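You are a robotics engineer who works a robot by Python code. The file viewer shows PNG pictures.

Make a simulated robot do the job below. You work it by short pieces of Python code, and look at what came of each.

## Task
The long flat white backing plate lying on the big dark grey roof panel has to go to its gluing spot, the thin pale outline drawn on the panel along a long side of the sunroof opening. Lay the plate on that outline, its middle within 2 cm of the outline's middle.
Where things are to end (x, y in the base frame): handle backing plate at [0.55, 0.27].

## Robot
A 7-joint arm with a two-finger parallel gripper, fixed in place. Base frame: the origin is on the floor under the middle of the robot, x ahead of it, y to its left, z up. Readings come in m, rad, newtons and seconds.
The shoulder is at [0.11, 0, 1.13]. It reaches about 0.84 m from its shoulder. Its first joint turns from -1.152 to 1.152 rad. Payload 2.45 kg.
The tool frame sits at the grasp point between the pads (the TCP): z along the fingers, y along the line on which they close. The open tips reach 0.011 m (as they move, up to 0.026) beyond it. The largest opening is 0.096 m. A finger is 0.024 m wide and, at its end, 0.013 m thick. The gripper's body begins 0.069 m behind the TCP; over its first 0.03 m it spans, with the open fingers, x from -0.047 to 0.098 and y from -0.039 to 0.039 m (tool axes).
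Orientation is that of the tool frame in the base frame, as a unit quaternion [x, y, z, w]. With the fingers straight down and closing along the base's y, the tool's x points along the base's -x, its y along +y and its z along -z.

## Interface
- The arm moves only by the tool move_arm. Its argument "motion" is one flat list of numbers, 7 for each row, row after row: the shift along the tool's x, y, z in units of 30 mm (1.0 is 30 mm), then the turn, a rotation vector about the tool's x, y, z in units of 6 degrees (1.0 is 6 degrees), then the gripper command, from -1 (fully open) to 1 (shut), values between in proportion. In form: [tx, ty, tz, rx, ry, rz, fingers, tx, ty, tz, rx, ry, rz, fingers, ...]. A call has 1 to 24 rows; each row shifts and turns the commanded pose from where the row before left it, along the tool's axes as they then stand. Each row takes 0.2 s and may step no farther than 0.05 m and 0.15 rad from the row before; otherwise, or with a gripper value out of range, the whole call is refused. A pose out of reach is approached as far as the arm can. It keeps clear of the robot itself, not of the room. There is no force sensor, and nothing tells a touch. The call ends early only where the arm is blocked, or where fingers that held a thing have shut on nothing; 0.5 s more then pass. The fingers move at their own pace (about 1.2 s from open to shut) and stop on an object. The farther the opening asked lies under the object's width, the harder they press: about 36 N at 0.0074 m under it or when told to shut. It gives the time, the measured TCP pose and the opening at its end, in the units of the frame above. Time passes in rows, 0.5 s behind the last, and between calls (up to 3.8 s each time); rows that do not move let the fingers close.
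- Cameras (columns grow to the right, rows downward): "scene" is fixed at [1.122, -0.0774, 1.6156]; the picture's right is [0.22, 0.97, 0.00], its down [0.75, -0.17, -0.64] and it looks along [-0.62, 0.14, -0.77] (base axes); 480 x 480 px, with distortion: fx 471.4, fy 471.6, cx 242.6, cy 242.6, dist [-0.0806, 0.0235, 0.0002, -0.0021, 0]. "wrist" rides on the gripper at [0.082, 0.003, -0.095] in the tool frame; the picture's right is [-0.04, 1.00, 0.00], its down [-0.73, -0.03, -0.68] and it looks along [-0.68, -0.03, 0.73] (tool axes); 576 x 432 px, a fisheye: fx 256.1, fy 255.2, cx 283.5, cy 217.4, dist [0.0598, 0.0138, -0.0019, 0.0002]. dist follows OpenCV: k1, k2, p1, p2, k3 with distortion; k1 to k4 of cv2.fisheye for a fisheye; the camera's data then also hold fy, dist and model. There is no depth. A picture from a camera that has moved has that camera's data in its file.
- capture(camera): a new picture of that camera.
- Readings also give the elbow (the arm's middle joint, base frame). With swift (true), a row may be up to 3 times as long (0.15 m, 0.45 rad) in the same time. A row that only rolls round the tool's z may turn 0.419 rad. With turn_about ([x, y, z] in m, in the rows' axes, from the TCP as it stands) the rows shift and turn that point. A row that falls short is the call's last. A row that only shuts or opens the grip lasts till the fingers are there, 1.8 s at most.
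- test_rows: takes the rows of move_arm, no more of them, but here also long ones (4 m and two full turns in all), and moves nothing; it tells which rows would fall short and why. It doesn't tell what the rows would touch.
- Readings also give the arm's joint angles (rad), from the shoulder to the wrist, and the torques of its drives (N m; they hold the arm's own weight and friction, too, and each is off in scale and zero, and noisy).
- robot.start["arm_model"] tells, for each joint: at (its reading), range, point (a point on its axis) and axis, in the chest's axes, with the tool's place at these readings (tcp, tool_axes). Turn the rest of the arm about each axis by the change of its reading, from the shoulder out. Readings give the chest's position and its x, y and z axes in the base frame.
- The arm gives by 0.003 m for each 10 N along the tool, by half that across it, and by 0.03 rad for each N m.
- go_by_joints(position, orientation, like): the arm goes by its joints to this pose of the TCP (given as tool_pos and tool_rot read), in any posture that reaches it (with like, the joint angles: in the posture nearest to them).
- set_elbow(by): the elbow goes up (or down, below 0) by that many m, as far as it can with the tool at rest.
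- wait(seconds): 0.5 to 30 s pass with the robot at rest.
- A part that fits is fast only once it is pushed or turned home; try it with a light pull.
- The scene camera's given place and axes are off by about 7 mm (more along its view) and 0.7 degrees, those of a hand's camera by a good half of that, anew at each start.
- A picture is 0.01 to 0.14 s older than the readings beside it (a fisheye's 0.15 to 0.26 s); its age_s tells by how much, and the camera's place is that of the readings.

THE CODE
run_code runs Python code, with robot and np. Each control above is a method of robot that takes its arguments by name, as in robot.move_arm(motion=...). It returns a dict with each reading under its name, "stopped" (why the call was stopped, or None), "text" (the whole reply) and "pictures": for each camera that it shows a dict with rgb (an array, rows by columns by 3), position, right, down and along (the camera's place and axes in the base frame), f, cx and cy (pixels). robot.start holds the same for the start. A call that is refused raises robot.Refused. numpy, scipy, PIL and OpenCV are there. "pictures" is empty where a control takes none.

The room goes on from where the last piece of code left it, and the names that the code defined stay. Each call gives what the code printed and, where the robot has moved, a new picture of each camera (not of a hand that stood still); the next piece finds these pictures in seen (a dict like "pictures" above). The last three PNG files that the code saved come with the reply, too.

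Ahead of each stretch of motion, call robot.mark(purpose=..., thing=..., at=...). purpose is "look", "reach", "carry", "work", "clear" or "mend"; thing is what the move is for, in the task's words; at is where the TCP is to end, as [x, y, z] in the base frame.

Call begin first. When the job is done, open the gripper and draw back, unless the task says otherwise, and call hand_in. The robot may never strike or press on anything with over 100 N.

Request:
begin()

```text
The code runs in /workdir/runs/start0.
t: 0.0
tool_pos: [0.272, 0.339, 1.0549]
tool_rot: [0.0, 1.0, 0.0, 0.0]
finger_gap: 0.096
joint angles: [-0.864, 0.314, 0.311, 1.92, -0.119, 0.925, 1.232]
joint torques: [0.24, -8.71, 0.41, -5.2, 0.01, 0.11, 0.01]
elbow: [0.1846, 0.1015, 1.4277]
chest position: [0.1104, -0.0001, 1.1306]
chest axes: [[1.0, -0.0002, 0.0], [0.0002, 1.0, 0.0], [0.0, 0.0, 1.0]]
at 0 s; pictures: scene, wrist
```

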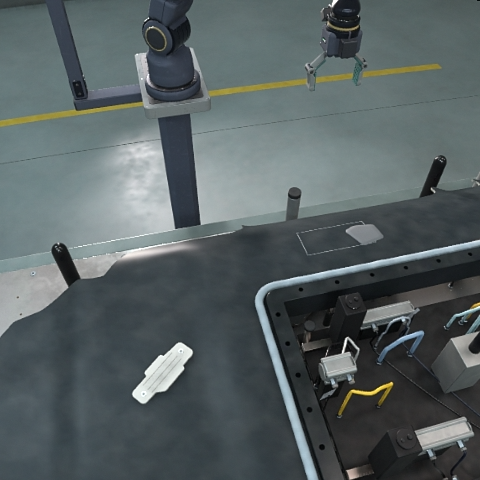

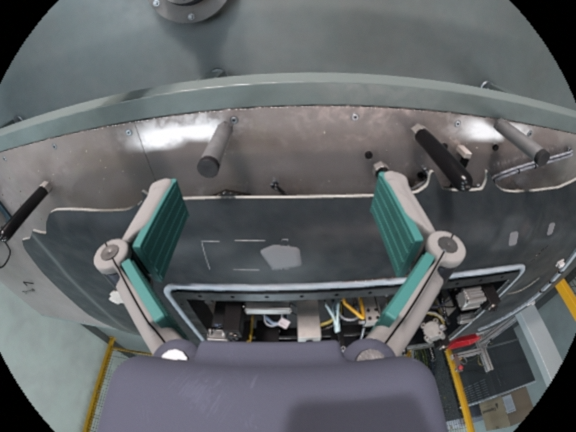

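```python
from PIL import Image
import cv2
print(robot.start.keys())
print(robot.start['arm_model'])
P=robot.start['pictures']
for k,v in P.items():
    print(k,{a:b for a,b in v.items() if a!='rgb'})
def crop(p,box,s,name):
    im=Image.fromarray(p['rgb']).crop(box)
    im=im.resize((im.width*s,im.height*s),Image.BICUBIC); im.save(name)
crop(P['scene'],(115,325,215,425),9,'a.png')
crop(P['scene'],(280,190,410,290),7,'b.png')
crop(P['wrist'],(90,180,350,350),4,'c.png')
```

```text
dict_keys(['stopped', 'text', 't', 'tool_pos', 'tool_rot', 'finger_gap', 'joint angles', 'joint torques', 'elbow', 'chest position', 'chest axes', 'pictures', 'arm_model'])
{'at': [-0.86324, 0.31329, 0.31067, 1.92073, -0.11833, 0.92502, 1.23133], 'range': [[-1.11701, 1.11701], [-1.46608, 2.05949], [-2.56563, 2.56563], [0.03491, 2.56563], [-2.86234, 2.86234], [-2.00713, 2.00713], [-3.00197, 3.00197]], 'point': [[0.0, 0.0, -0.116], [0.0, 0.0, 0.0], [0.0194, 0.0227, 0.092], [0.0745, 0.1002, 0.2986], [0.1085, 0.1864, 0.2633], [0.1623, 0.3388, 0.1415], [0.1623, 0.3388, 0.0765]], 'axis': [[0.0, 0.0, -1.0], [-0.76, 0.65, 0.0], [0.2003, 0.2342, 0.9513], [-0.9126, 0.3978, 0.0942], [0.2661, 0.753, -0.6018], [-0.9429, 0.3332, 0.0], [0.0, 0.0, -1.0]], 'slides': [False, False, False, False, False, False, False], 'tcp': [0.1623, 0.3388, -0.0751], 'tool_axes': [[-1.0, 0.0002, 0.0], [0.0002, 1.0, 0.0], [0.0, 0.0, -1.0]]}
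scene {'position': array([ 1.122 , -0.0774,  1.6156]), 'right': array([0.2239, 0.9746, 0.    ]), 'down': array([ 0.7493, -0.1721, -0.6394]), 'along': array([-0.6232,  0.1431, -0.7689]), 'f': 471.4, 'cx': 242.6, 'cy': 242.6, 'fy': 471.6, 'dist': array([-0.0806,  0.0235,  0.0002, -0.0021,  0.    ]), 'model': 'radial', 'age_s': 0.037}
wrist {'position': array([0.19  , 0.3418, 1.1492]), 'right': array([ 4.010e-02,  9.992e-01, -1.000e-04]), 'down': array([ 0.7337, -0.0294,  0.6789]), 'along': array([ 0.6783, -0.0273, -0.7343]), 'f': 256.1, 'cx': 283.5, 'cy': 217.4, 'fy': 255.2, 'dist': array([ 0.0598,  0.0138, -0.0019,  0.0002]), 'model': 'fisheye', 'age_s': 0.206}
at 0 s; pictures: a.png, b.png, c.png
```

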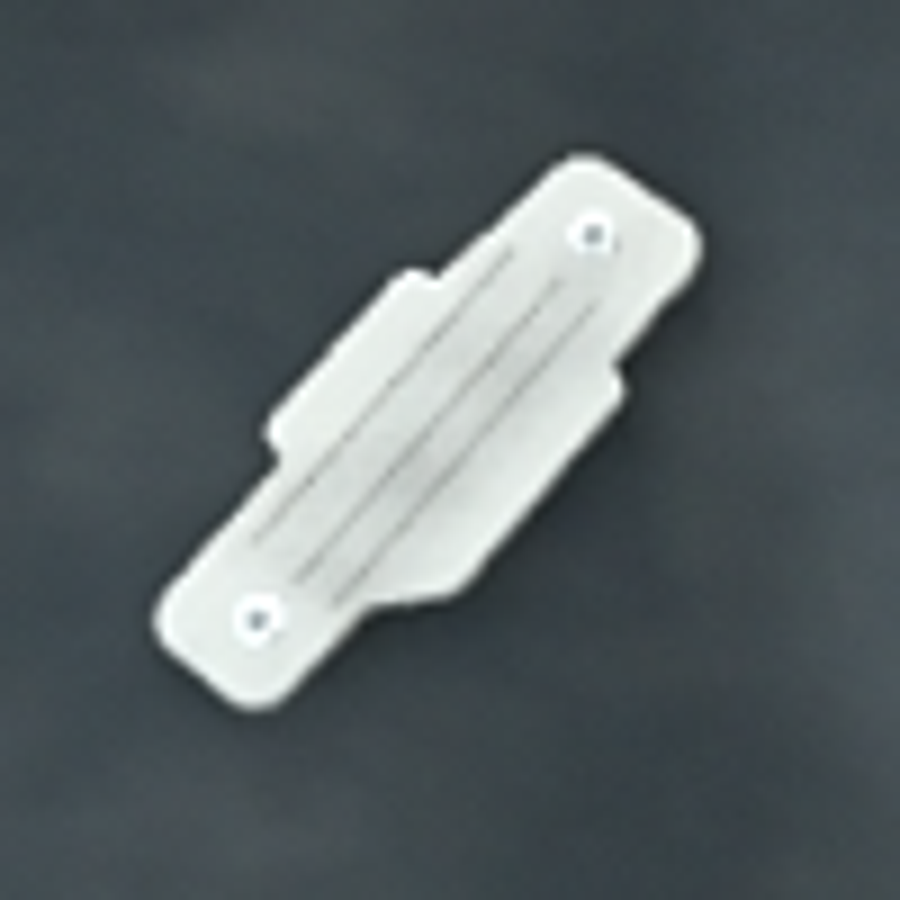

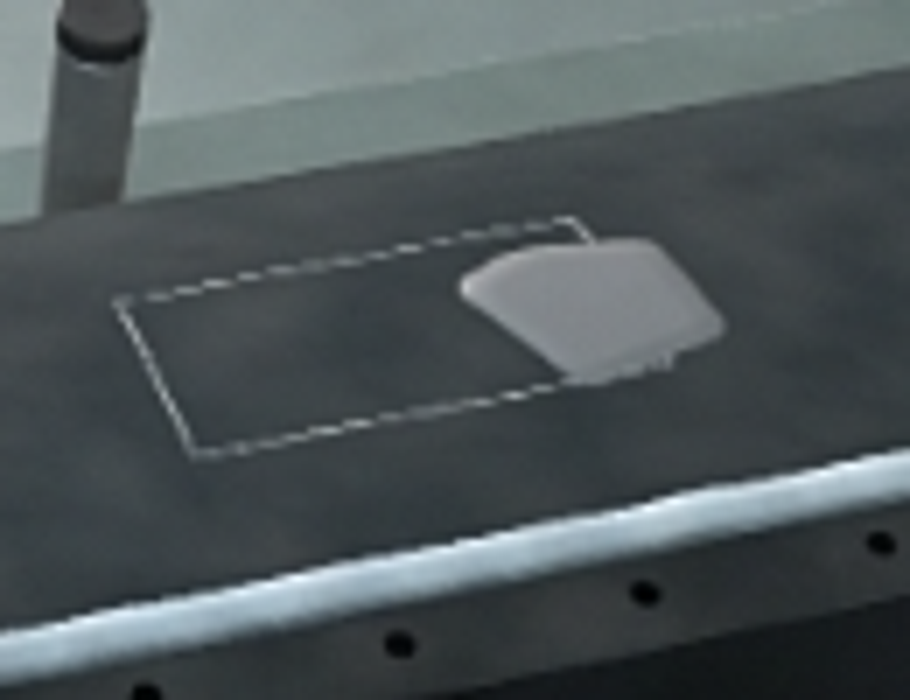

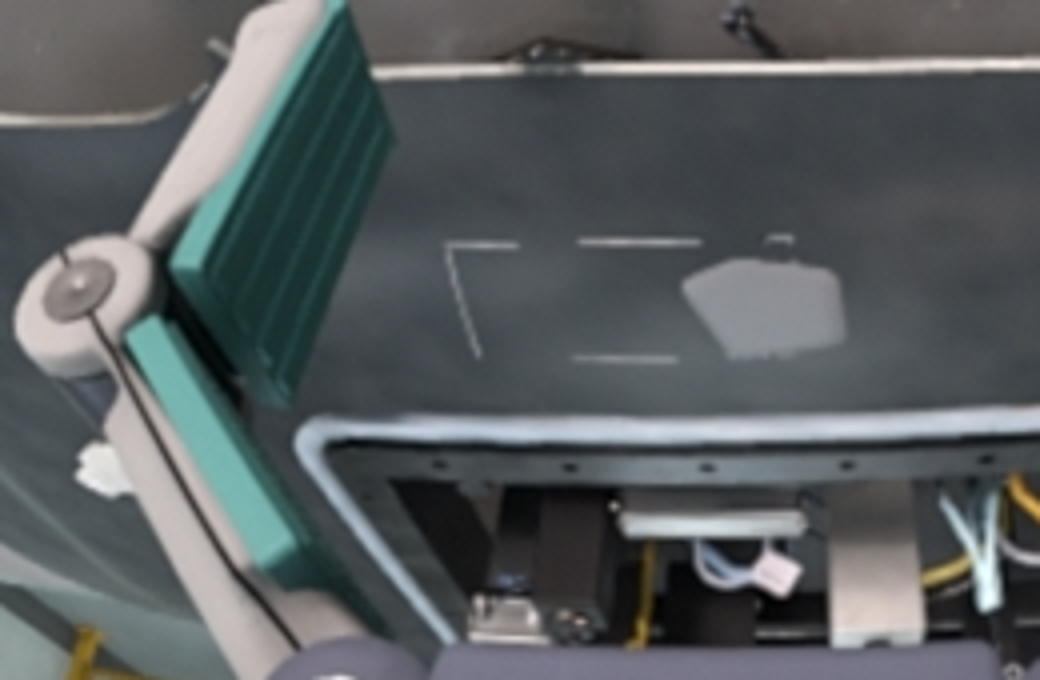

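```python
def ray(p,u,v):
    K=np.array([[p['f'],0,p['cx']],[0,p['fy'],p['cy']],[0,0,1.]])
    pt=np.array([[[u,v]]],float)
    if p['model']=='fisheye': n=cv2.fisheye.undistortPoints(pt,K,np.array(p['dist'],float))[0,0]
    else: n=cv2.undistortPoints(pt,K,np.array(p['dist'],float))[0,0]
    d=n[0]*np.array(p['right'])+n[1]*np.array(p['down'])+np.array(p['along'])
    return np.array(p['position']),d/np.linalg.norm(d)
def proj(p,X):
    X=np.atleast_2d(X)-p['position']
    c=np.stack([X@p['right'],X@p['down'],X@p['along']],1).reshape(-1,1,3)
    K=np.array([[p['f'],0,p['cx']],[0,p['fy'],p['cy']],[0,0,1.]])
    if p['model']=='fisheye': r=cv2.fisheye.projectPoints(c,np.zeros(3),np.zeros(3),K,np.array(p['dist'],float))[0]
    else: r=cv2.projectPoints(c,np.zeros(3),np.zeros(3),K,np.array(p['dist'],float))[0]
    return r.reshape(-1,2)
def tri(rs):
    A=np.zeros((3,3));b=np.zeros(3)
    for o,d in rs:
        M=np.eye(3)-np.outer(d,d);A+=M;b+=M@o
    X=np.linalg.solve(A,b)
    return X,[np.linalg.norm(np.cross(X-o,d)) for o,d in rs]
def onz(p,u,v,z):
    o,d=ray(p,u,v);return o+d*(z-o[2])/d[2]
def un(box,s,x,y): return (box[0]+(x+.5)/s-.5,box[1]+(y+.5)/s-.5)
np.set_printoptions(precision=4,suppress=True)
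S0,W0=P['scene'],P['wrist']
bs=(280,190);bw=(90,180)
pairs={'c1':((117,302),(447,245)),'c2':((196,457),(481,360)),'c3':((572,218),(792,238)),'p1':((460,288),(682,287)),'p2':((727,325),(846,337)),'p3':((652,241),(832,270)),'p4':((570,380),(730,358))}
for k,(a,b) in pairs.items():
    print(k,tri([ray(S0,*un(bs,7,*a)),ray(W0,*un(bw,4,*b))]))
print('post',tri([ray(S0,294.5,191),ray(W0,208,167)]))
print('plate',tri([ray(S0,*un((115,325),9,430,430)),ray(W0,*un(bw,4,105,470))]))
for z in (.7,.75,.8,.85): print(z,onz(S0,*un((115,325),9,593,233),z),onz(S0,*un((115,325),9,257,620),z))
crop(S0,(0,0,480,480),2,'a.png');crop(W0,(0,0,576,432),2,'b.png')
```

```text
c1 (array([0.5081, 0.1831, 0.8583]), [np.float64(0.002255419676390671), np.float64(0.002255419676390699)])
c2 (array([0.5786, 0.1836, 0.8695]), [np.float64(0.0015850552469433077), np.float64(0.0015850552469433103)])
c3 (array([0.5064, 0.3333, 0.8591]), [np.float64(0.0028572685215700285), np.float64(0.002857268521569925)])
p1 (array([0.5306, 0.2852, 0.8646]), [np.float64(0.002453480920816334), np.float64(0.0024534809208163)])
p2 (array([0.5649, 0.3569, 0.8682]), [np.float64(0.0019700604227212907), np.float64(0.001970060422721128)])
p3 (array([0.524 , 0.3509, 0.8629]), [np.float64(0.0017877604894129496), np.float64(0.0017877604894127467)])
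p4 (array([0.576 , 0.3023, 0.87  ]), [np.float64(0.0031112981656781246), np.float64(0.0031112981656780466)])
post (array([0.3702, 0.2239, 0.8421]), [np.float64(0.0033300402204529318), np.float64(0.0033300402204529734)])
plate (array([ 0.7506, -0.1407,  0.8508]), [np.float64(0.006642675859422107), np.float64(0.006642675859422074)])
0.7 [ 0.6415 -0.1028  0.7   ] [ 0.7197 -0.1901  0.7   ]
0.75 [ 0.6677 -0.1014  0.75  ] [ 0.7416 -0.184   0.75  ]
0.8 [ 0.694  -0.1001  0.8   ] [ 0.7636 -0.1778  0.8   ]
0.85 [ 0.7202 -0.0987  0.85  ] [ 0.7856 -0.1716  0.85  ]
at 0 s; pictures: a.png, b.png
```

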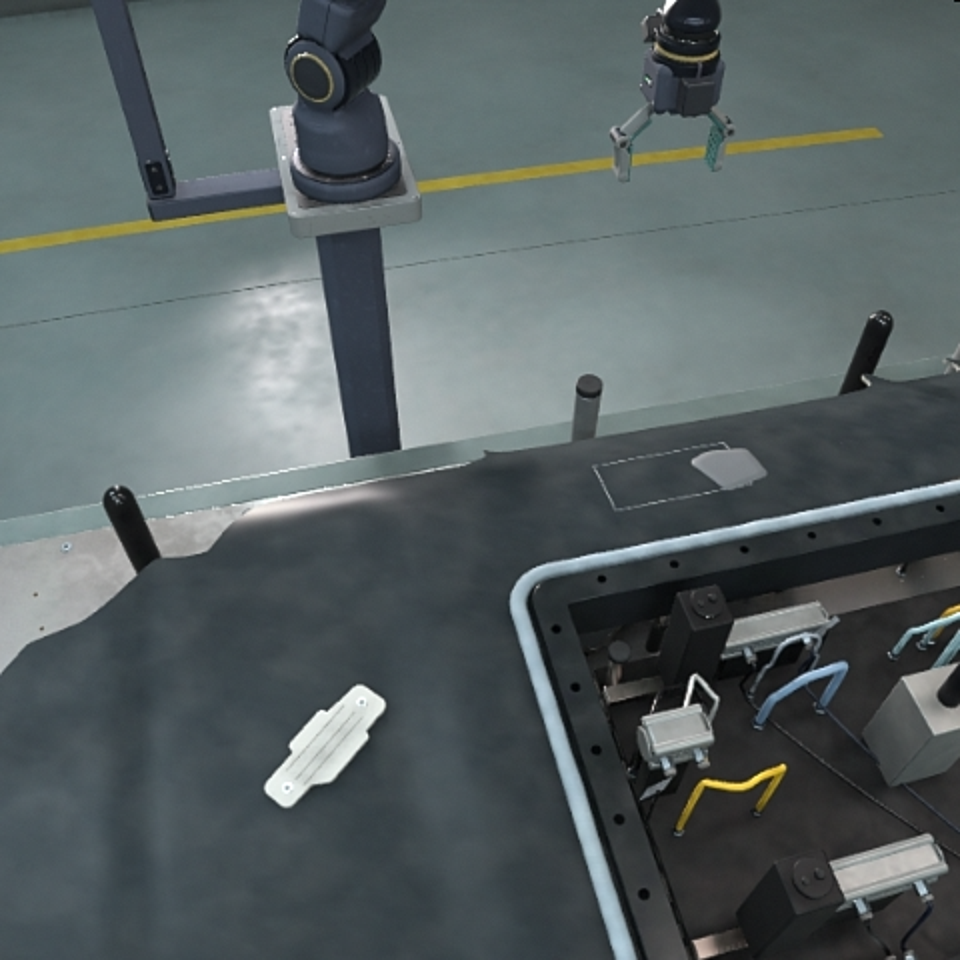

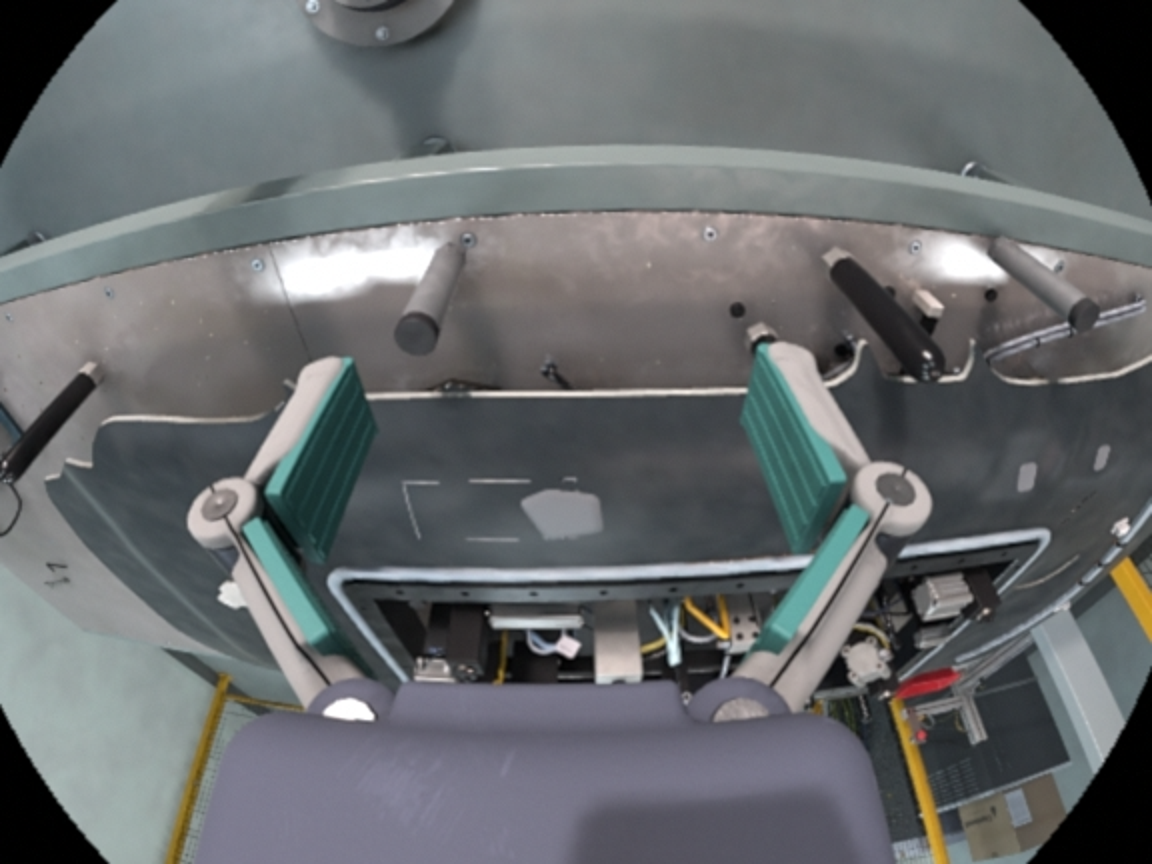

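```python
from scipy.spatial.transform import Rotation as Ro, Slerp
bp=(115,325)
for z in (.85,.87,.89):
    g=lambda x,y:onz(S0,*un(bp,9,x,y),z)
    a,b=g(650,190),g(195,682);c,d=g(335,345),g(545,497)
    h1,h2=g(593,233),g(257,620)
    print(z,'len',np.linalg.norm(a-b),'wid',np.linalg.norm(c-d),'mid',(h1+h2)/2,'ang',np.degrees(np.arctan2(*(h2-h1)[[1,0]])),np.linalg.norm(h1-h2))
def toolR(yaw,lean,n=(0,0,1)):
    # yaw: direction (deg) in which the fingers lean; n: surface normal
    n=np.array(n,float);n/=np.linalg.norm(n)
    u=np.array([np.cos(np.radians(yaw)),np.sin(np.radians(yaw)),0]);u[2]=-(u@n)/n[2];u/=np.linalg.norm(u)
    l=np.radians(lean)
    z=-n*np.cos(l)+u*np.sin(l); y=np.cross(n,u); x=np.cross(y,z)
    return Ro.from_matrix(np.stack([x,y,z],1))
cur_p=np.array(robot.start['tool_pos']);cur_R=Ro.from_quat(robot.start['tool_rot'])
def rows_for(poses,p0=None,R0=None):
    p=cur_p if p0 is None else p0;R=cur_R if R0 is None else R0
    out=[]
    for q,Q,g in poses:
        out+=list(R.inv().apply(np.array(q)-p)/.03)+list(np.degrees((R.inv()*Q).as_rotvec())/6)+[g]
        p,R=np.array(q),Q
    return [float(x) for x in out]
for lean in (0,10,15,20,25,30):
    R=toolR(-48,lean); g=np.array([.762,-.134,.89])
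    pre=g-0.09*R.apply([0,0,1])
    print(lean,robot.test_rows(motion=rows_for([(pre,R,-1),(g,R,-1)]))['text'])
```

```text
0.85 len 0.12755086298286175 wid 0.053626319180236665 mid [ 0.7529 -0.1352  0.85  ] ang -48.141924690521975 0.09798635178710358
0.87 len 0.12421881327066575 wid 0.05222542264992744 mid [ 0.7625 -0.1336  0.87  ] ang -48.14192469052191 0.09542662472892438
0.89 len 0.12088676355846979 wid 0.050824526119618275 mid [ 0.7722 -0.1321  0.89  ] ang -48.14192469052194 0.09286689767074503
0 would fall short: row 1, 2 (row 1: the arm is stretched; short by 0.057 m and 0.07 rad; no clear posture reaches the last pose from here; it does with the tool turned by [-0.035, -0.524, 0.0] rad about the base axes)
10 would fall short: row 1, 2 (row 1: the arm is stretched; short by 0.005 m and 0.0 rad; no clear posture reaches the last pose from here; it does with the tool turned by [-0.035, -0.524, 0.07] rad about the base axes)
15 every row is in reach
20 every row is in reach
25 every row is in reach
30 every row is in reach
at 0 s; pictures: scene, wrist
```

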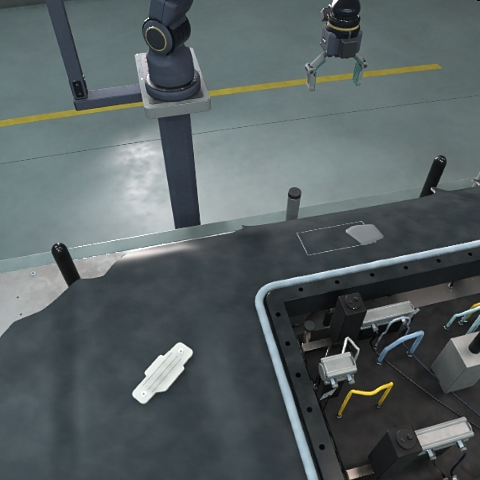

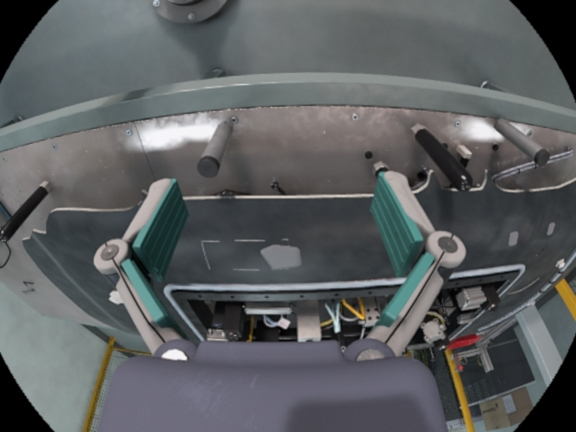

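```python
cur_g=-1.
def gcmd(gap): return 1-2*gap/.096
def ease(n):
    t=np.arange(1,n+1)/n; return t*t*(3-2*t)
def line(q,Q,g,n,p0=None,R0=None,g0=None):
    p0=cur_p if p0 is None else p0;R0=cur_R if R0 is None else R0;g0=cur_g if g0 is None else g0
    sl=Slerp([0,1],Ro.concatenate([R0,Q]))
    return [(p0+(np.array(q)-p0)*s,sl(min(s,1.)),g0+(g-g0)*s) for s in ease(n)]
log=[]
def go(poses):
    global cur_p,cur_R,cur_g
    r=robot.move_arm(motion=rows_for(poses))
    cur_p,cur_R,cur_g=np.array(poses[-1][0]),poses[-1][1],poses[-1][2]
    print(r['text'])
    print('stopped',r['stopped'],'err',np.array(r['tool_pos'])-cur_p,np.degrees((cur_R.inv()*Ro.from_quat(r['tool_rot'])).as_rotvec()))
    log.append(r);return r
Rg=toolR(-48,17)
pre=np.array([.765,-.132,.90])-0.10*Rg.apply([0,0,1])
ps=line(pre,Rg,gcmd(.076),21)
t=robot.test_rows(motion=rows_for(ps))['text'];print(pre,t)
if 'every row' in t:
    robot.mark(purpose='reach',thing='handle backing plate',at=[.765,-.132,.90])
    r=go(ps)
```

```text
[ 0.7454 -0.1103  0.9956] every row is in reach
t: 4.7
tool_pos: [0.7452, -0.1105, 0.996]
tool_rot: [0.401, 0.904, -0.06, 0.133]
finger_gap: 0.0767
joint angles: [0.061, 1.115, -0.141, 0.702, -0.073, 1.108, 0.75]
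joint torques: [0.25, -16.18, -0.88, -5.9, -0.27, -0.27, -0.01]
elbow: [0.4103, -0.0225, 1.2475]
joints allow a turn about the tool's z of: [2.443, -4.014]
chest position: [0.1104, -0.0001, 1.1306]
chest axes: [[1.0, 0.0, 0.0], [0.0, 1.0, 0.0], [0.0, 0.0, 1.0]]
stopped None err [-0.0002 -0.0002  0.0004] [ 0.0582  0.2146 -0.1661]
at 5 s; pictures: scene, wrist
```

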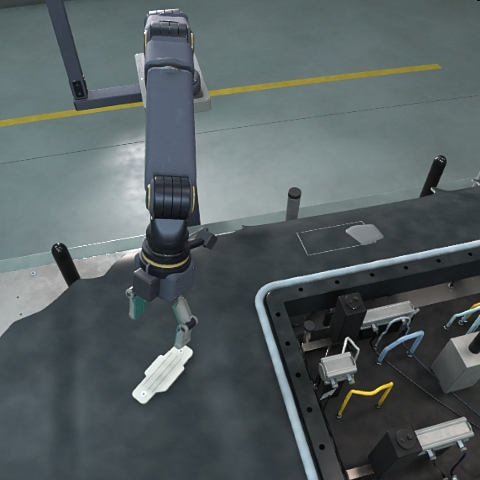

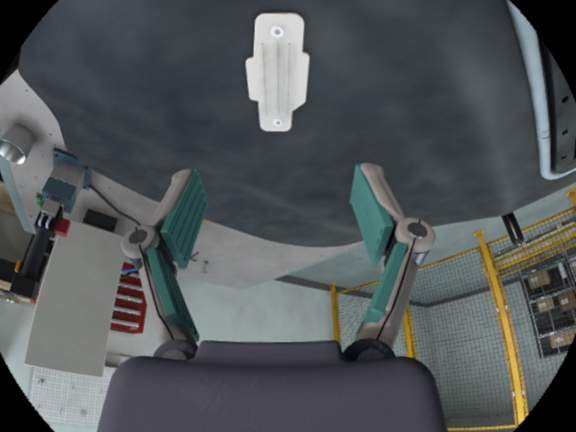

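```python
def avg(cam,n=6):
    ps=[robot.capture(camera=cam)['pictures'][cam] for _ in range(n)]
    p=dict(ps[-1]);p['rgb']=np.mean([q['rgb'].astype(float) for q in ps],0).round().astype(np.uint8);return p
W1=avg('wrist');S1=avg('scene')
print({a:b for a,b in W1.items() if a!='rgb'})
crop(W1,(215,0,345,140),8,'a.png')
crop(S1,(110,270,220,420),7,'b.png')
crop(W1,(110,150,450,360),3,'c.png')
```

```text
{'position': array([ 0.6763, -0.0313,  1.0618]), 'right': array([0.766 , 0.6427, 0.0118]), 'down': array([ 0.319, -0.396,  0.861]), 'along': array([ 0.5581, -0.6558, -0.5084]), 'f': 256.1, 'cx': 283.5, 'cy': 217.4, 'fy': 255.2, 'dist': array([ 0.0598,  0.0138, -0.0019,  0.0002]), 'model': 'fisheye', 'age_s': 0.196}
at 5 s; pictures: a.png, b.png, c.png
```

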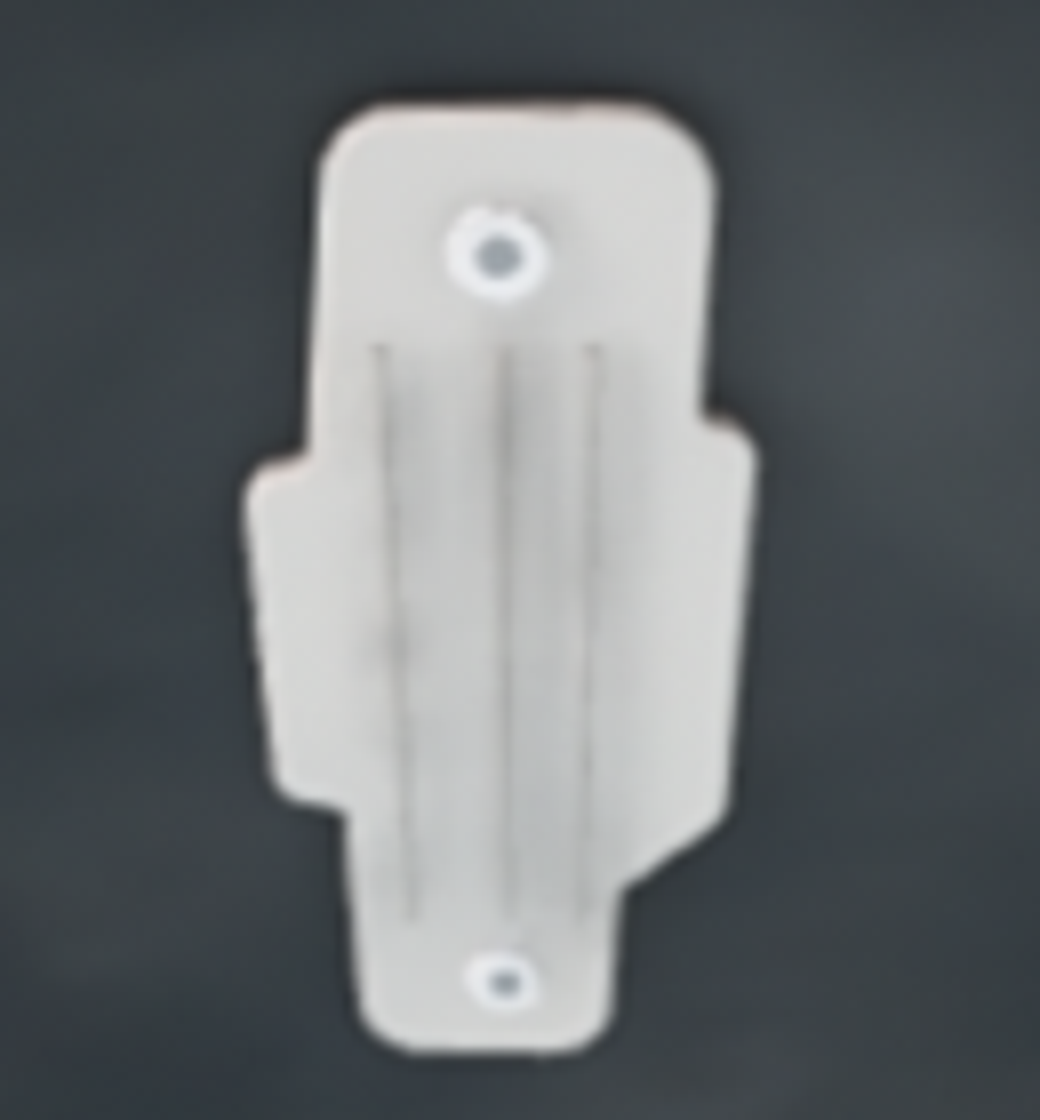

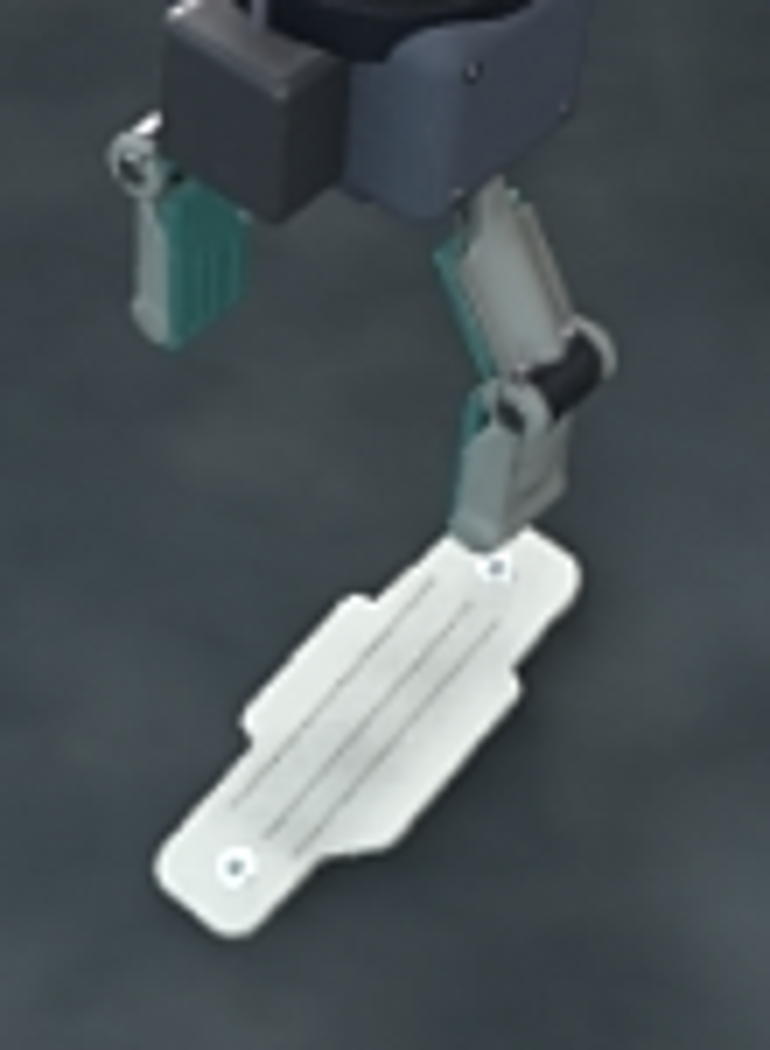

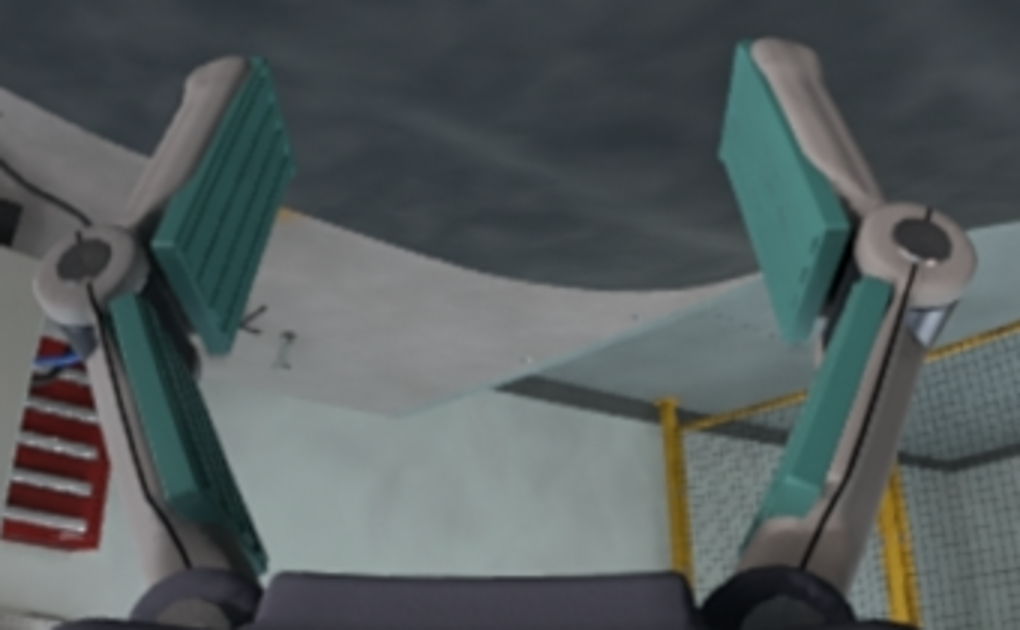

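```python
bw1=(215,0)
F={'h1':((593,233),(498,257)),'h2':((257,620),(505,983)),
'nL1':((438,279),(308,455)),'nL2':((279,463),(345,812)),'nR1':((616,366),(703,418)),'nR2':((372,606),(622,890)),
'rL1':((513,247),(380,347)),'rM1':((558,280),(503,347)),'rR1':((597,302),(594,346)),'rL2':((255,543),(412,921)),'rM2':((298,582),(510,921)),'rR2':((333,606),(583,921)),'wR2':((462,594),(728,818))}
for k,(a,b) in F.items():
    X,e=tri([ray(S0,*un(bp,9,*a)),ray(W1,*un(bw1,8,*b))]);print(k,X,round(e[0],4))
# pads in tool frame
def tool_ray(p,r,u,v):
    o,d=ray(p,u,v);R=Ro.from_quat(r['tool_rot']);return R.inv().apply(o-r['tool_pos']),R.inv().apply(d)
r1=log[-1];print(r1['tool_rot'])
for nm,(x,y),sg in [('Ltip near',(266,60),-1),('Ltip far',(296,168),-1),('Lbase near',(166,246),-1),('Lbase far',(226,352),-1),('Rtip near',(738,43),1),('Rtip far',(719,153),1),('Rbase near',(828,227),1),('Rbase far',(785,338),1)]:
    o,d=tool_ray(W1,r1,*un((110,150),3,x,y));print(nm,o+d*(sg*.0767/2-o[1])/d[1])
print(o)
crop(W0,(110,150,470,360),3,'c.png')
crop(S0,(290,10,390,100),9,'a.png')
crop(S1,(120,280,205,355),12,'b.png')
```

```text
h1 [ 0.7206 -0.0944  0.8472] 0.0046
h2 [ 0.784  -0.1697  0.8422] 0.0033
nL1 [ 0.7202 -0.1268  0.8393] 0.0043
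nL2 [ 0.7522 -0.1626  0.8394] 0.0035
nR1 [ 0.7489 -0.0945  0.8459] 0.0042
nR2 [ 0.7858 -0.1481  0.8425] 0.0032
rL1 [ 0.7181 -0.1108  0.8428] 0.0045
rM1 [ 0.7278 -0.1027  0.8442] 0.0047
rR1 [ 0.7347 -0.096   0.8458] 0.0045
rL2 [ 0.7683 -0.169   0.8419] 0.0029
rM2 [ 0.7781 -0.1614  0.8421] 0.0032
rR2 [ 0.7848 -0.155   0.8432] 0.0035
wR2 [ 0.7877 -0.1308  0.844 ] 0.0034
[0.401, 0.904, -0.06, 0.133]
Ltip near [ 0.0241 -0.0384  0.0024]
Ltip far [ 0.0032 -0.0384  0.0021]
Lbase near [ 0.027  -0.0384 -0.0392]
Lbase far [ 0.0066 -0.0384 -0.0382]
Rtip near [0.0107 0.0384 0.0244]
Rtip far [-0.0159  0.0384  0.0257]
Rbase near [ 0.0146  0.0384 -0.0269]
Rbase far [-0.0107  0.0384 -0.0252]
[ 0.0815  0.0019 -0.0933]
at 5 s; pictures: c.png, a.png, b.png
```

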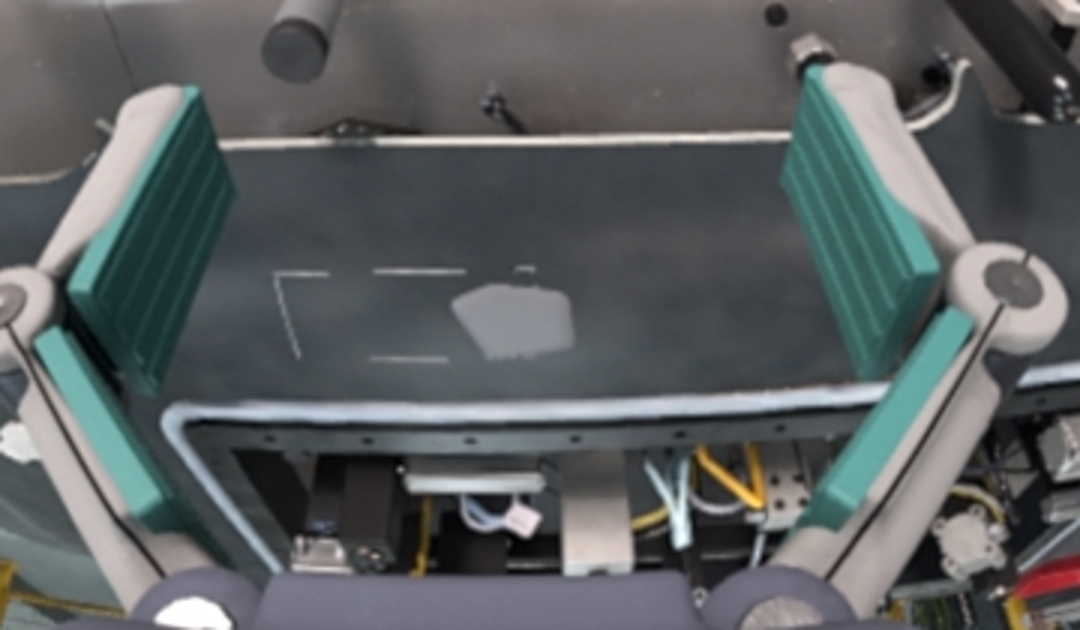

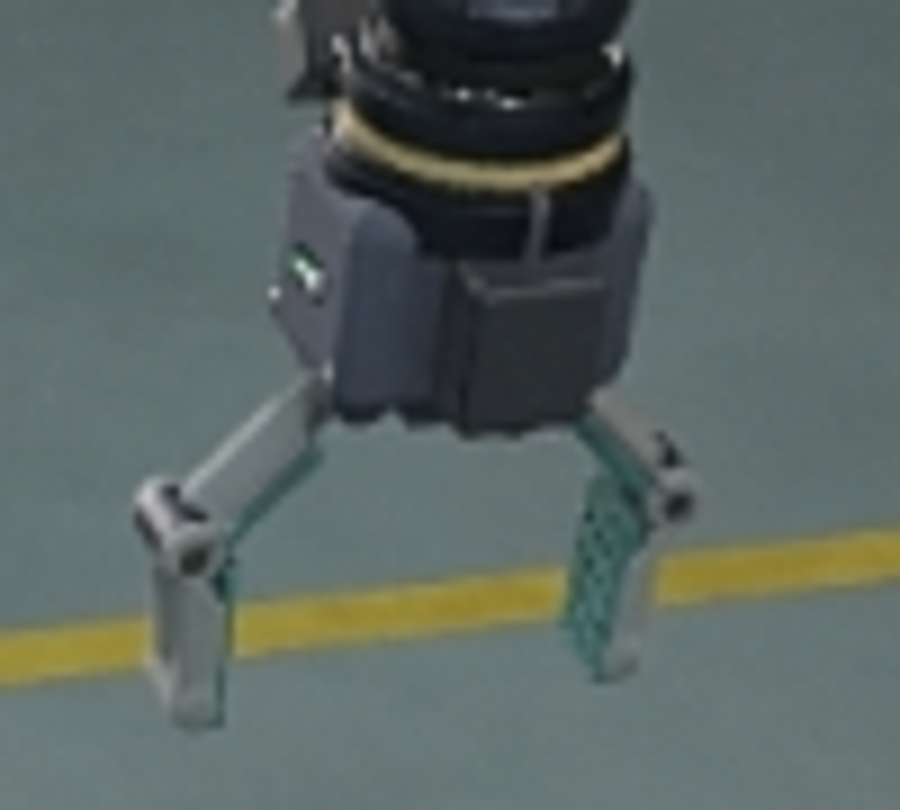

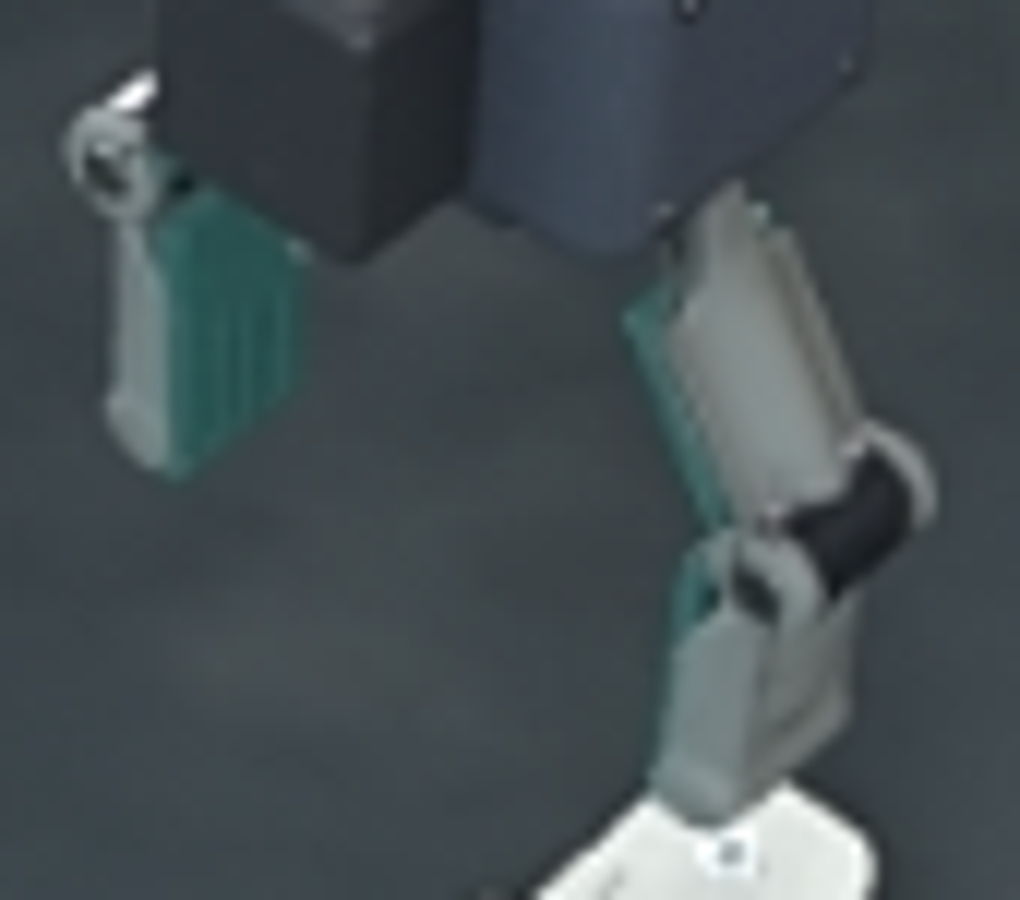

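```python
from scipy.optimize import least_squares
views={'W0':(W0,robot.start),'W1':(W1,r1)}
obs=[] # (view, name, u, v, sigma)
for k,(a,b) in pairs.items():
    s=.5 if k in('c1','c3','p1') else 1.
    obs+=[('S',k,*un(bs,7,*a),s),('W0',k,*un(bw,4,*b),s)]
obs+=[('S','post',294.3,190.8,1),('W0','post',208,167,1)]
for k,(a,b) in F.items():
    s=.25 if k[0]=='h' else .6
    obs+=[('S',k,*un(bp,9,*a),s),('W1',k,*un(bw1,8,*b),s)]
# pad corners: (cam, frame, sx, sy, tip/base, u, v)
pads=[]
for (x,y),sx,sy,tip in [((266,60),1,-1,1),((296,168),-1,-1,1),((166,246),1,-1,0),((226,352),-1,-1,0),((738,43),1,1,1),((719,153),-1,1,1),((828,227),1,1,0),((785,338),-1,1,0)]:
    pads.append(('W','W1',sx,sy,tip,*un((110,150),3,x,y)))
for (x,y),sx,sy,tip in [((198,88),1,-1,1),((238,192),-1,-1,1),((84,291),1,-1,0),((157,392),-1,-1,0),((808,67),1,1,1),((780,177),-1,1,1),((918,272),1,1,0),((862,377),-1,1,0)]:
    pads.append(('W','W0',sx,sy,tip,*un((110,150),3,x,y)))
pads+=[('S','W1',-1,-1,1,*un((120,280),12,182,484)),('S','W1',1,-1,1,*un((120,280),12,303,385)),('S','W1',-1,1,1,*un((120,280),12,645,778)),
       ('S','W0',-1,-1,1,*un((290,10),9,228,724)),('S','W0',-1,1,1,*un((290,10),9,594,684)),('S','W0',1,1,1,*un((290,10),9,560,634))]
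def camv(v,x,fi):
    if v=='S':
        p=dict(S0);dR=Ro.from_rotvec(x[9:12]);p['position']=S0['position']+x[6:9]
    else:
        w,r=views[v];p=dict(w);R=Ro.from_quat(r['tool_rot']);e=x[fi[v]:fi[v]+6]
        dR=Ro.from_rotvec(R.apply(x[3:6])+e[3:]);p['position']=w['position']+R.apply(x[0:3])+e[:3]
    for k in('right','down','along'):p[k]=dR.apply(p[k])
    return p
def BA(extra=None):
    names=sorted({o[1] for o in obs});vs=list(views)
    fi={v:15+7*i for i,v in enumerate(vs)};n0=15+7*len(vs);pi={k:n0+3*i for i,k in enumerate(names)}
    x0=np.zeros(n0+3*len(names));x0[12:15]=[.0117,.046,0]
    for v in vs:x0[fi[v]+6]=.015
    for k in names:x0[pi[k]:pi[k]+3]=tri([ray(S0 if o[0]=='S' else views[o[0]][0],o[2],o[3]) for o in obs if o[1]==k])[0]
    def res(x):
        C={v:camv(v,x,fi) for v in vs+['S']}
        r=[x[0:3]/.003,x[3:6]/np.radians(.3),x[6:9]/.006,x[9:12]/np.radians(.5),[(x[12]-.0117)/.0005,x[14]/.001,(x[fi['W0']+6]-.0105)/.0007]]
        for v in vs:r+=[x[fi[v]:fi[v]+3]/.0004,x[fi[v]+3:fi[v]+6]/.0015,[(x[fi[v]+6]-.015)/.01]]
        for v,k,u,w,s in obs:r.append((proj(C[v],x[pi[k]:pi[k]+3])[0]-(u,w))/s)
        for c,v,sx,sy,tip,u,w in pads:
            rr=views[v][1];R=Ro.from_quat(rr['tool_rot']);e=x[fi[v]:fi[v]+6]
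            loc=np.array([sx*x[12],sy*(rr['finger_gap']/2+(0 if tip else x[14])),x[fi[v]+6]-(0 if tip else x[13])])
            X=views[v][0]['position']+e[:3]+(Ro.from_rotvec(e[3:])*R).apply(loc-np.array([.082,.0027,-.0945]))
            r.append((proj(C['S' if c=='S' else v],X)[0]-(u,w))/.8)
        if extra:r+=extra(x,pi)
        return np.concatenate(r)
    s=least_squares(res,x0,x_scale=.001);x=s.x;cov=np.linalg.inv(s.jac.T@s.jac);sd=np.sqrt(np.diag(cov))
    print('chi2',2*s.cost,'dof',len(s.fun)-len(x));print('wrist',x[:3],np.degrees(x[3:6]),'scene',x[6:9],np.degrees(x[9:12]),'pad',x[12:15],[x[fi[v]+6].round(4) for v in vs])
    X={k:x[pi[k]:pi[k]+3] for k in names}
    for k in names:print(k,X[k],sd[pi[k]:pi[k]+3])
    return x,X,{v:camv(v,x,fi) for v in vs+['S']}
x,X,C=BA()
```

```text
chi2 45.684956689763254 dof 65
wrist [-0.0065  0.003   0.0069] [-0.1117 -0.3689 -0.1681] scene [ 0.0054  0.0018 -0.0014] [ 0.069  -0.0179 -0.5977] pad [0.0114 0.0423 0.002 ] [np.float64(0.0101), np.float64(0.0175)]
c1 [0.5147 0.191  0.8559] [0.0015 0.0012 0.0017]
c2 [0.5853 0.191  0.8668] [0.0023 0.0018 0.0025]
c3 [0.5146 0.3405 0.8559] [0.0015 0.0012 0.0017]
h1 [ 0.7285 -0.0916  0.8538] [0.0007 0.0007 0.0018]
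h2 [ 0.7899 -0.1654  0.8473] [0.0009 0.001  0.0017]
nL1 [ 0.7283 -0.1225  0.8472] [0.0008 0.0011 0.0023]
nL2 [ 0.759  -0.1578  0.8459] [0.001  0.0012 0.0021]
nR1 [ 0.7557 -0.0923  0.8507] [0.0009 0.0009 0.0021]
nR2 [ 0.7916 -0.1447  0.8472] [0.0011 0.0011 0.002 ]
p1 [0.5382 0.2923 0.8617] [0.0015 0.0012 0.0017]
p2 [0.5735 0.3639 0.8649] [0.0023 0.0018 0.0024]
p3 [0.5323 0.3578 0.8595] [0.0023 0.0017 0.0024]
p4 [0.584  0.3094 0.867 ] [0.0023 0.0018 0.0024]
post [0.3773 0.2325 0.8409] [0.0019 0.0016 0.0026]
rL1 [ 0.7262 -0.1072  0.8503] [0.0008 0.001  0.0023]
rL2 [ 0.7745 -0.1645  0.8478] [0.001  0.0012 0.002 ]
rM1 [ 0.7355 -0.0995  0.8506] [0.0008 0.0009 0.0023]
rM2 [ 0.7841 -0.1573  0.8473] [0.001  0.0012 0.002 ]
rR1 [ 0.7421 -0.0934  0.8515] [0.0008 0.0009 0.0022]
rR2 [ 0.7907 -0.1512  0.848 ] [0.0011 0.0011 0.002 ]
wR2 [ 0.7935 -0.128   0.8483] [0.001 0.001 0.002]
at 5 s; pictures: none, as the robot has not moved
```

```python
def plane(X):
    A=[];b=[]
    for k in F:
        w=2 if k[0]=='h' else 1
        A.append(w*np.array([X[k][0]-.759,X[k][1]+.128,1,k[0]=='h',k[0]=='r']));b.append(w*X[k][2])
    return np.linalg.lstsq(np.array(A,float),np.array(b),rcond=None)[0]
c=plane(X);print(c)
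n=np.array([-c[0],-c[1],1]);n/=np.linalg.norm(n)
d=X['h2']-X['h1'];yaw=np.degrees(np.arctan2(d[1],d[0]));print(yaw)
mid=(X['h1']+X['h2'])/2;mid[2]=c[2]
for lean in (14,16,18,20,22):
    R=toolR(yaw,lean,n);g=mid-.024*R.apply([0,0,1]);pre=g-.035*R.apply([0,0,1])
    print(lean,g,robot.test_rows(motion=rows_for([(pre,R,cur_g),(g,R,cur_g),(g+R.apply([0,0,.008]),R,cur_g)]))['text'])
```

```text
[0.0105 0.0834 0.8479 0.0027 0.0014]
-50.279167373150855
14 [ 0.7552 -0.126   0.8714] every row is in reach
16 [ 0.7547 -0.1253  0.8713] every row is in reach
18 [ 0.7542 -0.1247  0.8711] every row is in reach
20 [ 0.7537 -0.1241  0.8708] every row is in reach
22 [ 0.7532 -0.1234  0.8706] every row is in reach
at 5 s; pictures: scene, wrist
```

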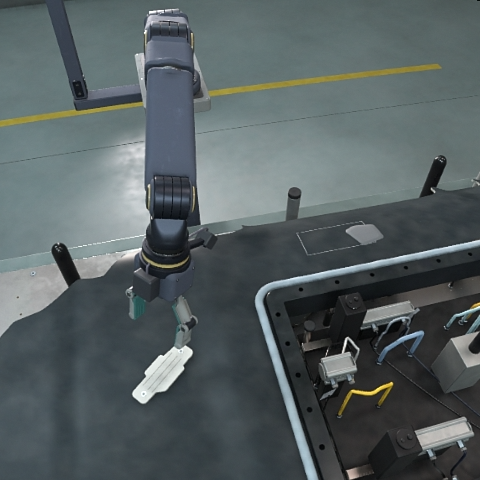

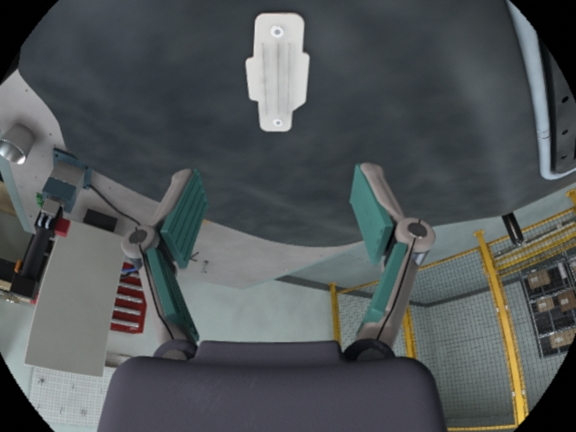

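```python
for lean in (4,6,8,10,12):
    R=toolR(yaw,lean,n);g=mid-.024*R.apply([0,0,1]);pre=g-.03*R.apply([0,0,1])
    w=g-.2166*R.apply([0,0,1])
    print(lean,g,np.linalg.norm(w-[.1104,0,1.1306]),robot.test_rows(motion=rows_for([(pre,R,cur_g),(g,R,cur_g),(g+R.apply([0,0,.008]),R,cur_g)]))['text'])
pt=np.array(robot.start['arm_model']['point']);print(np.linalg.norm(pt[3]),np.linalg.norm(pt[5]-pt[3]))
```

```text
4 [ 0.7579 -0.1292  0.8718] 0.6512505135477609 would fall short: row 1, 2, 3 (row 1: the arm is stretched; short by 0.047 m and 0.14 rad; no clear posture reaches the last pose from here; it does with the tool turned by [-0.052, -0.524, -0.017] rad about the base axes)
6 [ 0.7573 -0.1286  0.8718] 0.6447370736428187 would fall short: row 1, 2, 3 (row 1: the arm is stretched; short by 0.038 m and 0.105 rad; no clear posture reaches the last pose from here; it does with the tool turned by [-0.052, -0.524, 0.0] rad about the base axes)
8 [ 0.7568 -0.1279  0.8718] 0.63830946134846 would fall short: row 1, 2, 3 (row 1: the arm is stretched; short by 0.026 m and 0.052 rad; no clear posture reaches the last pose from here; it does with the tool turned by [-0.052, -0.524, 0.0] rad about the base axes)
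10 [ 0.7563 -0.1273  0.8717] 0.6319782448448621 would fall short: row 1, 2, 3 (row 1: the arm is stretched; short by 0.011 m and 0.017 rad; no clear posture reaches the last pose from here; it does with the tool turned by [-0.052, -0.524, 0.017] rad about the base axes)
12 [ 0.7558 -0.1266  0.8716] 0.6257541795040363 would fall short: row 2, 3 (row 2: the arm is stretched; short by 0.011 m and 0.0 rad; no clear posture reaches the last pose from here; it does with the tool turned by [-0.035, -0.262, 0.017] rad about the base axes)
0.3236545226008745 0.298863196128262
at 5 s; pictures: scene, wrist
```

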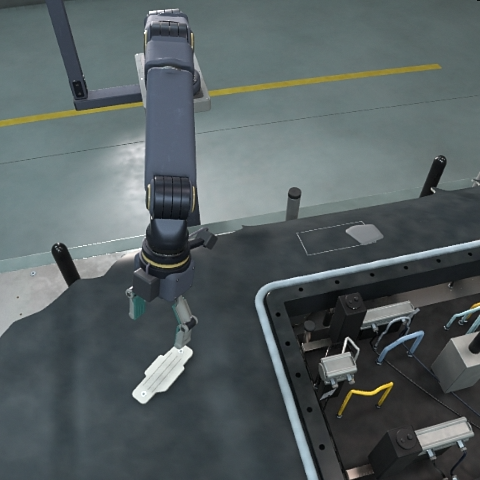

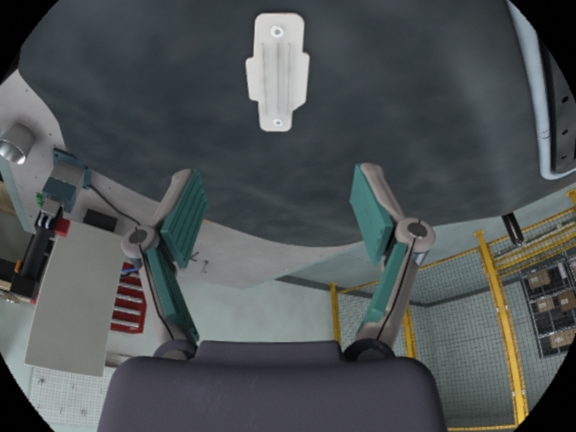

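```python
Rg=toolR(yaw,15,n);u=np.cross(Rg.apply([0,1,0]),n)
g=mid-.003*u-.024*Rg.apply([0,0,1]);pre=g-.03*Rg.apply([0,0,1])
robot.mark(purpose='reach',thing='handle backing plate',at=[float(v) for v in g])
r2=go(line(pre,Rg,gcmd(.068),7))
W2=avg('wrist');S2=avg('scene')
crop(W2,(195,40,365,230),6,'a.png')
crop(S2,(110,300,220,420),8,'b.png')
crop(W2,(110,150,450,360),3,'c.png')
```

```text
t: 6.7
tool_pos: [0.7483, -0.1193, 0.9004]
tool_rot: [0.426, 0.899, -0.016, 0.104]
finger_gap: 0.0683
joint angles: [0.131, 1.307, -0.089, 0.611, -0.007, 1.035, 0.742]
joint torques: [-0.01, -15.82, -0.67, -6.37, -0.14, -0.11, 0.06]
elbow: [0.4241, -0.0444, 1.1891]
joints allow a turn about the tool's z of: [2.443, -4.014]
chest position: [0.1104, -0.0001, 1.1306]
chest axes: [[1.0, 0.0, 0.0], [0.0, 1.0, 0.0], [0.0, 0.0, 1.0]]
stopped None err [ 0.0005  0.0005 -0.0004] [ 0.0472  0.1302 -0.1315]
at 7 s; pictures: scene, wrist, a.png, b.png, c.png
```

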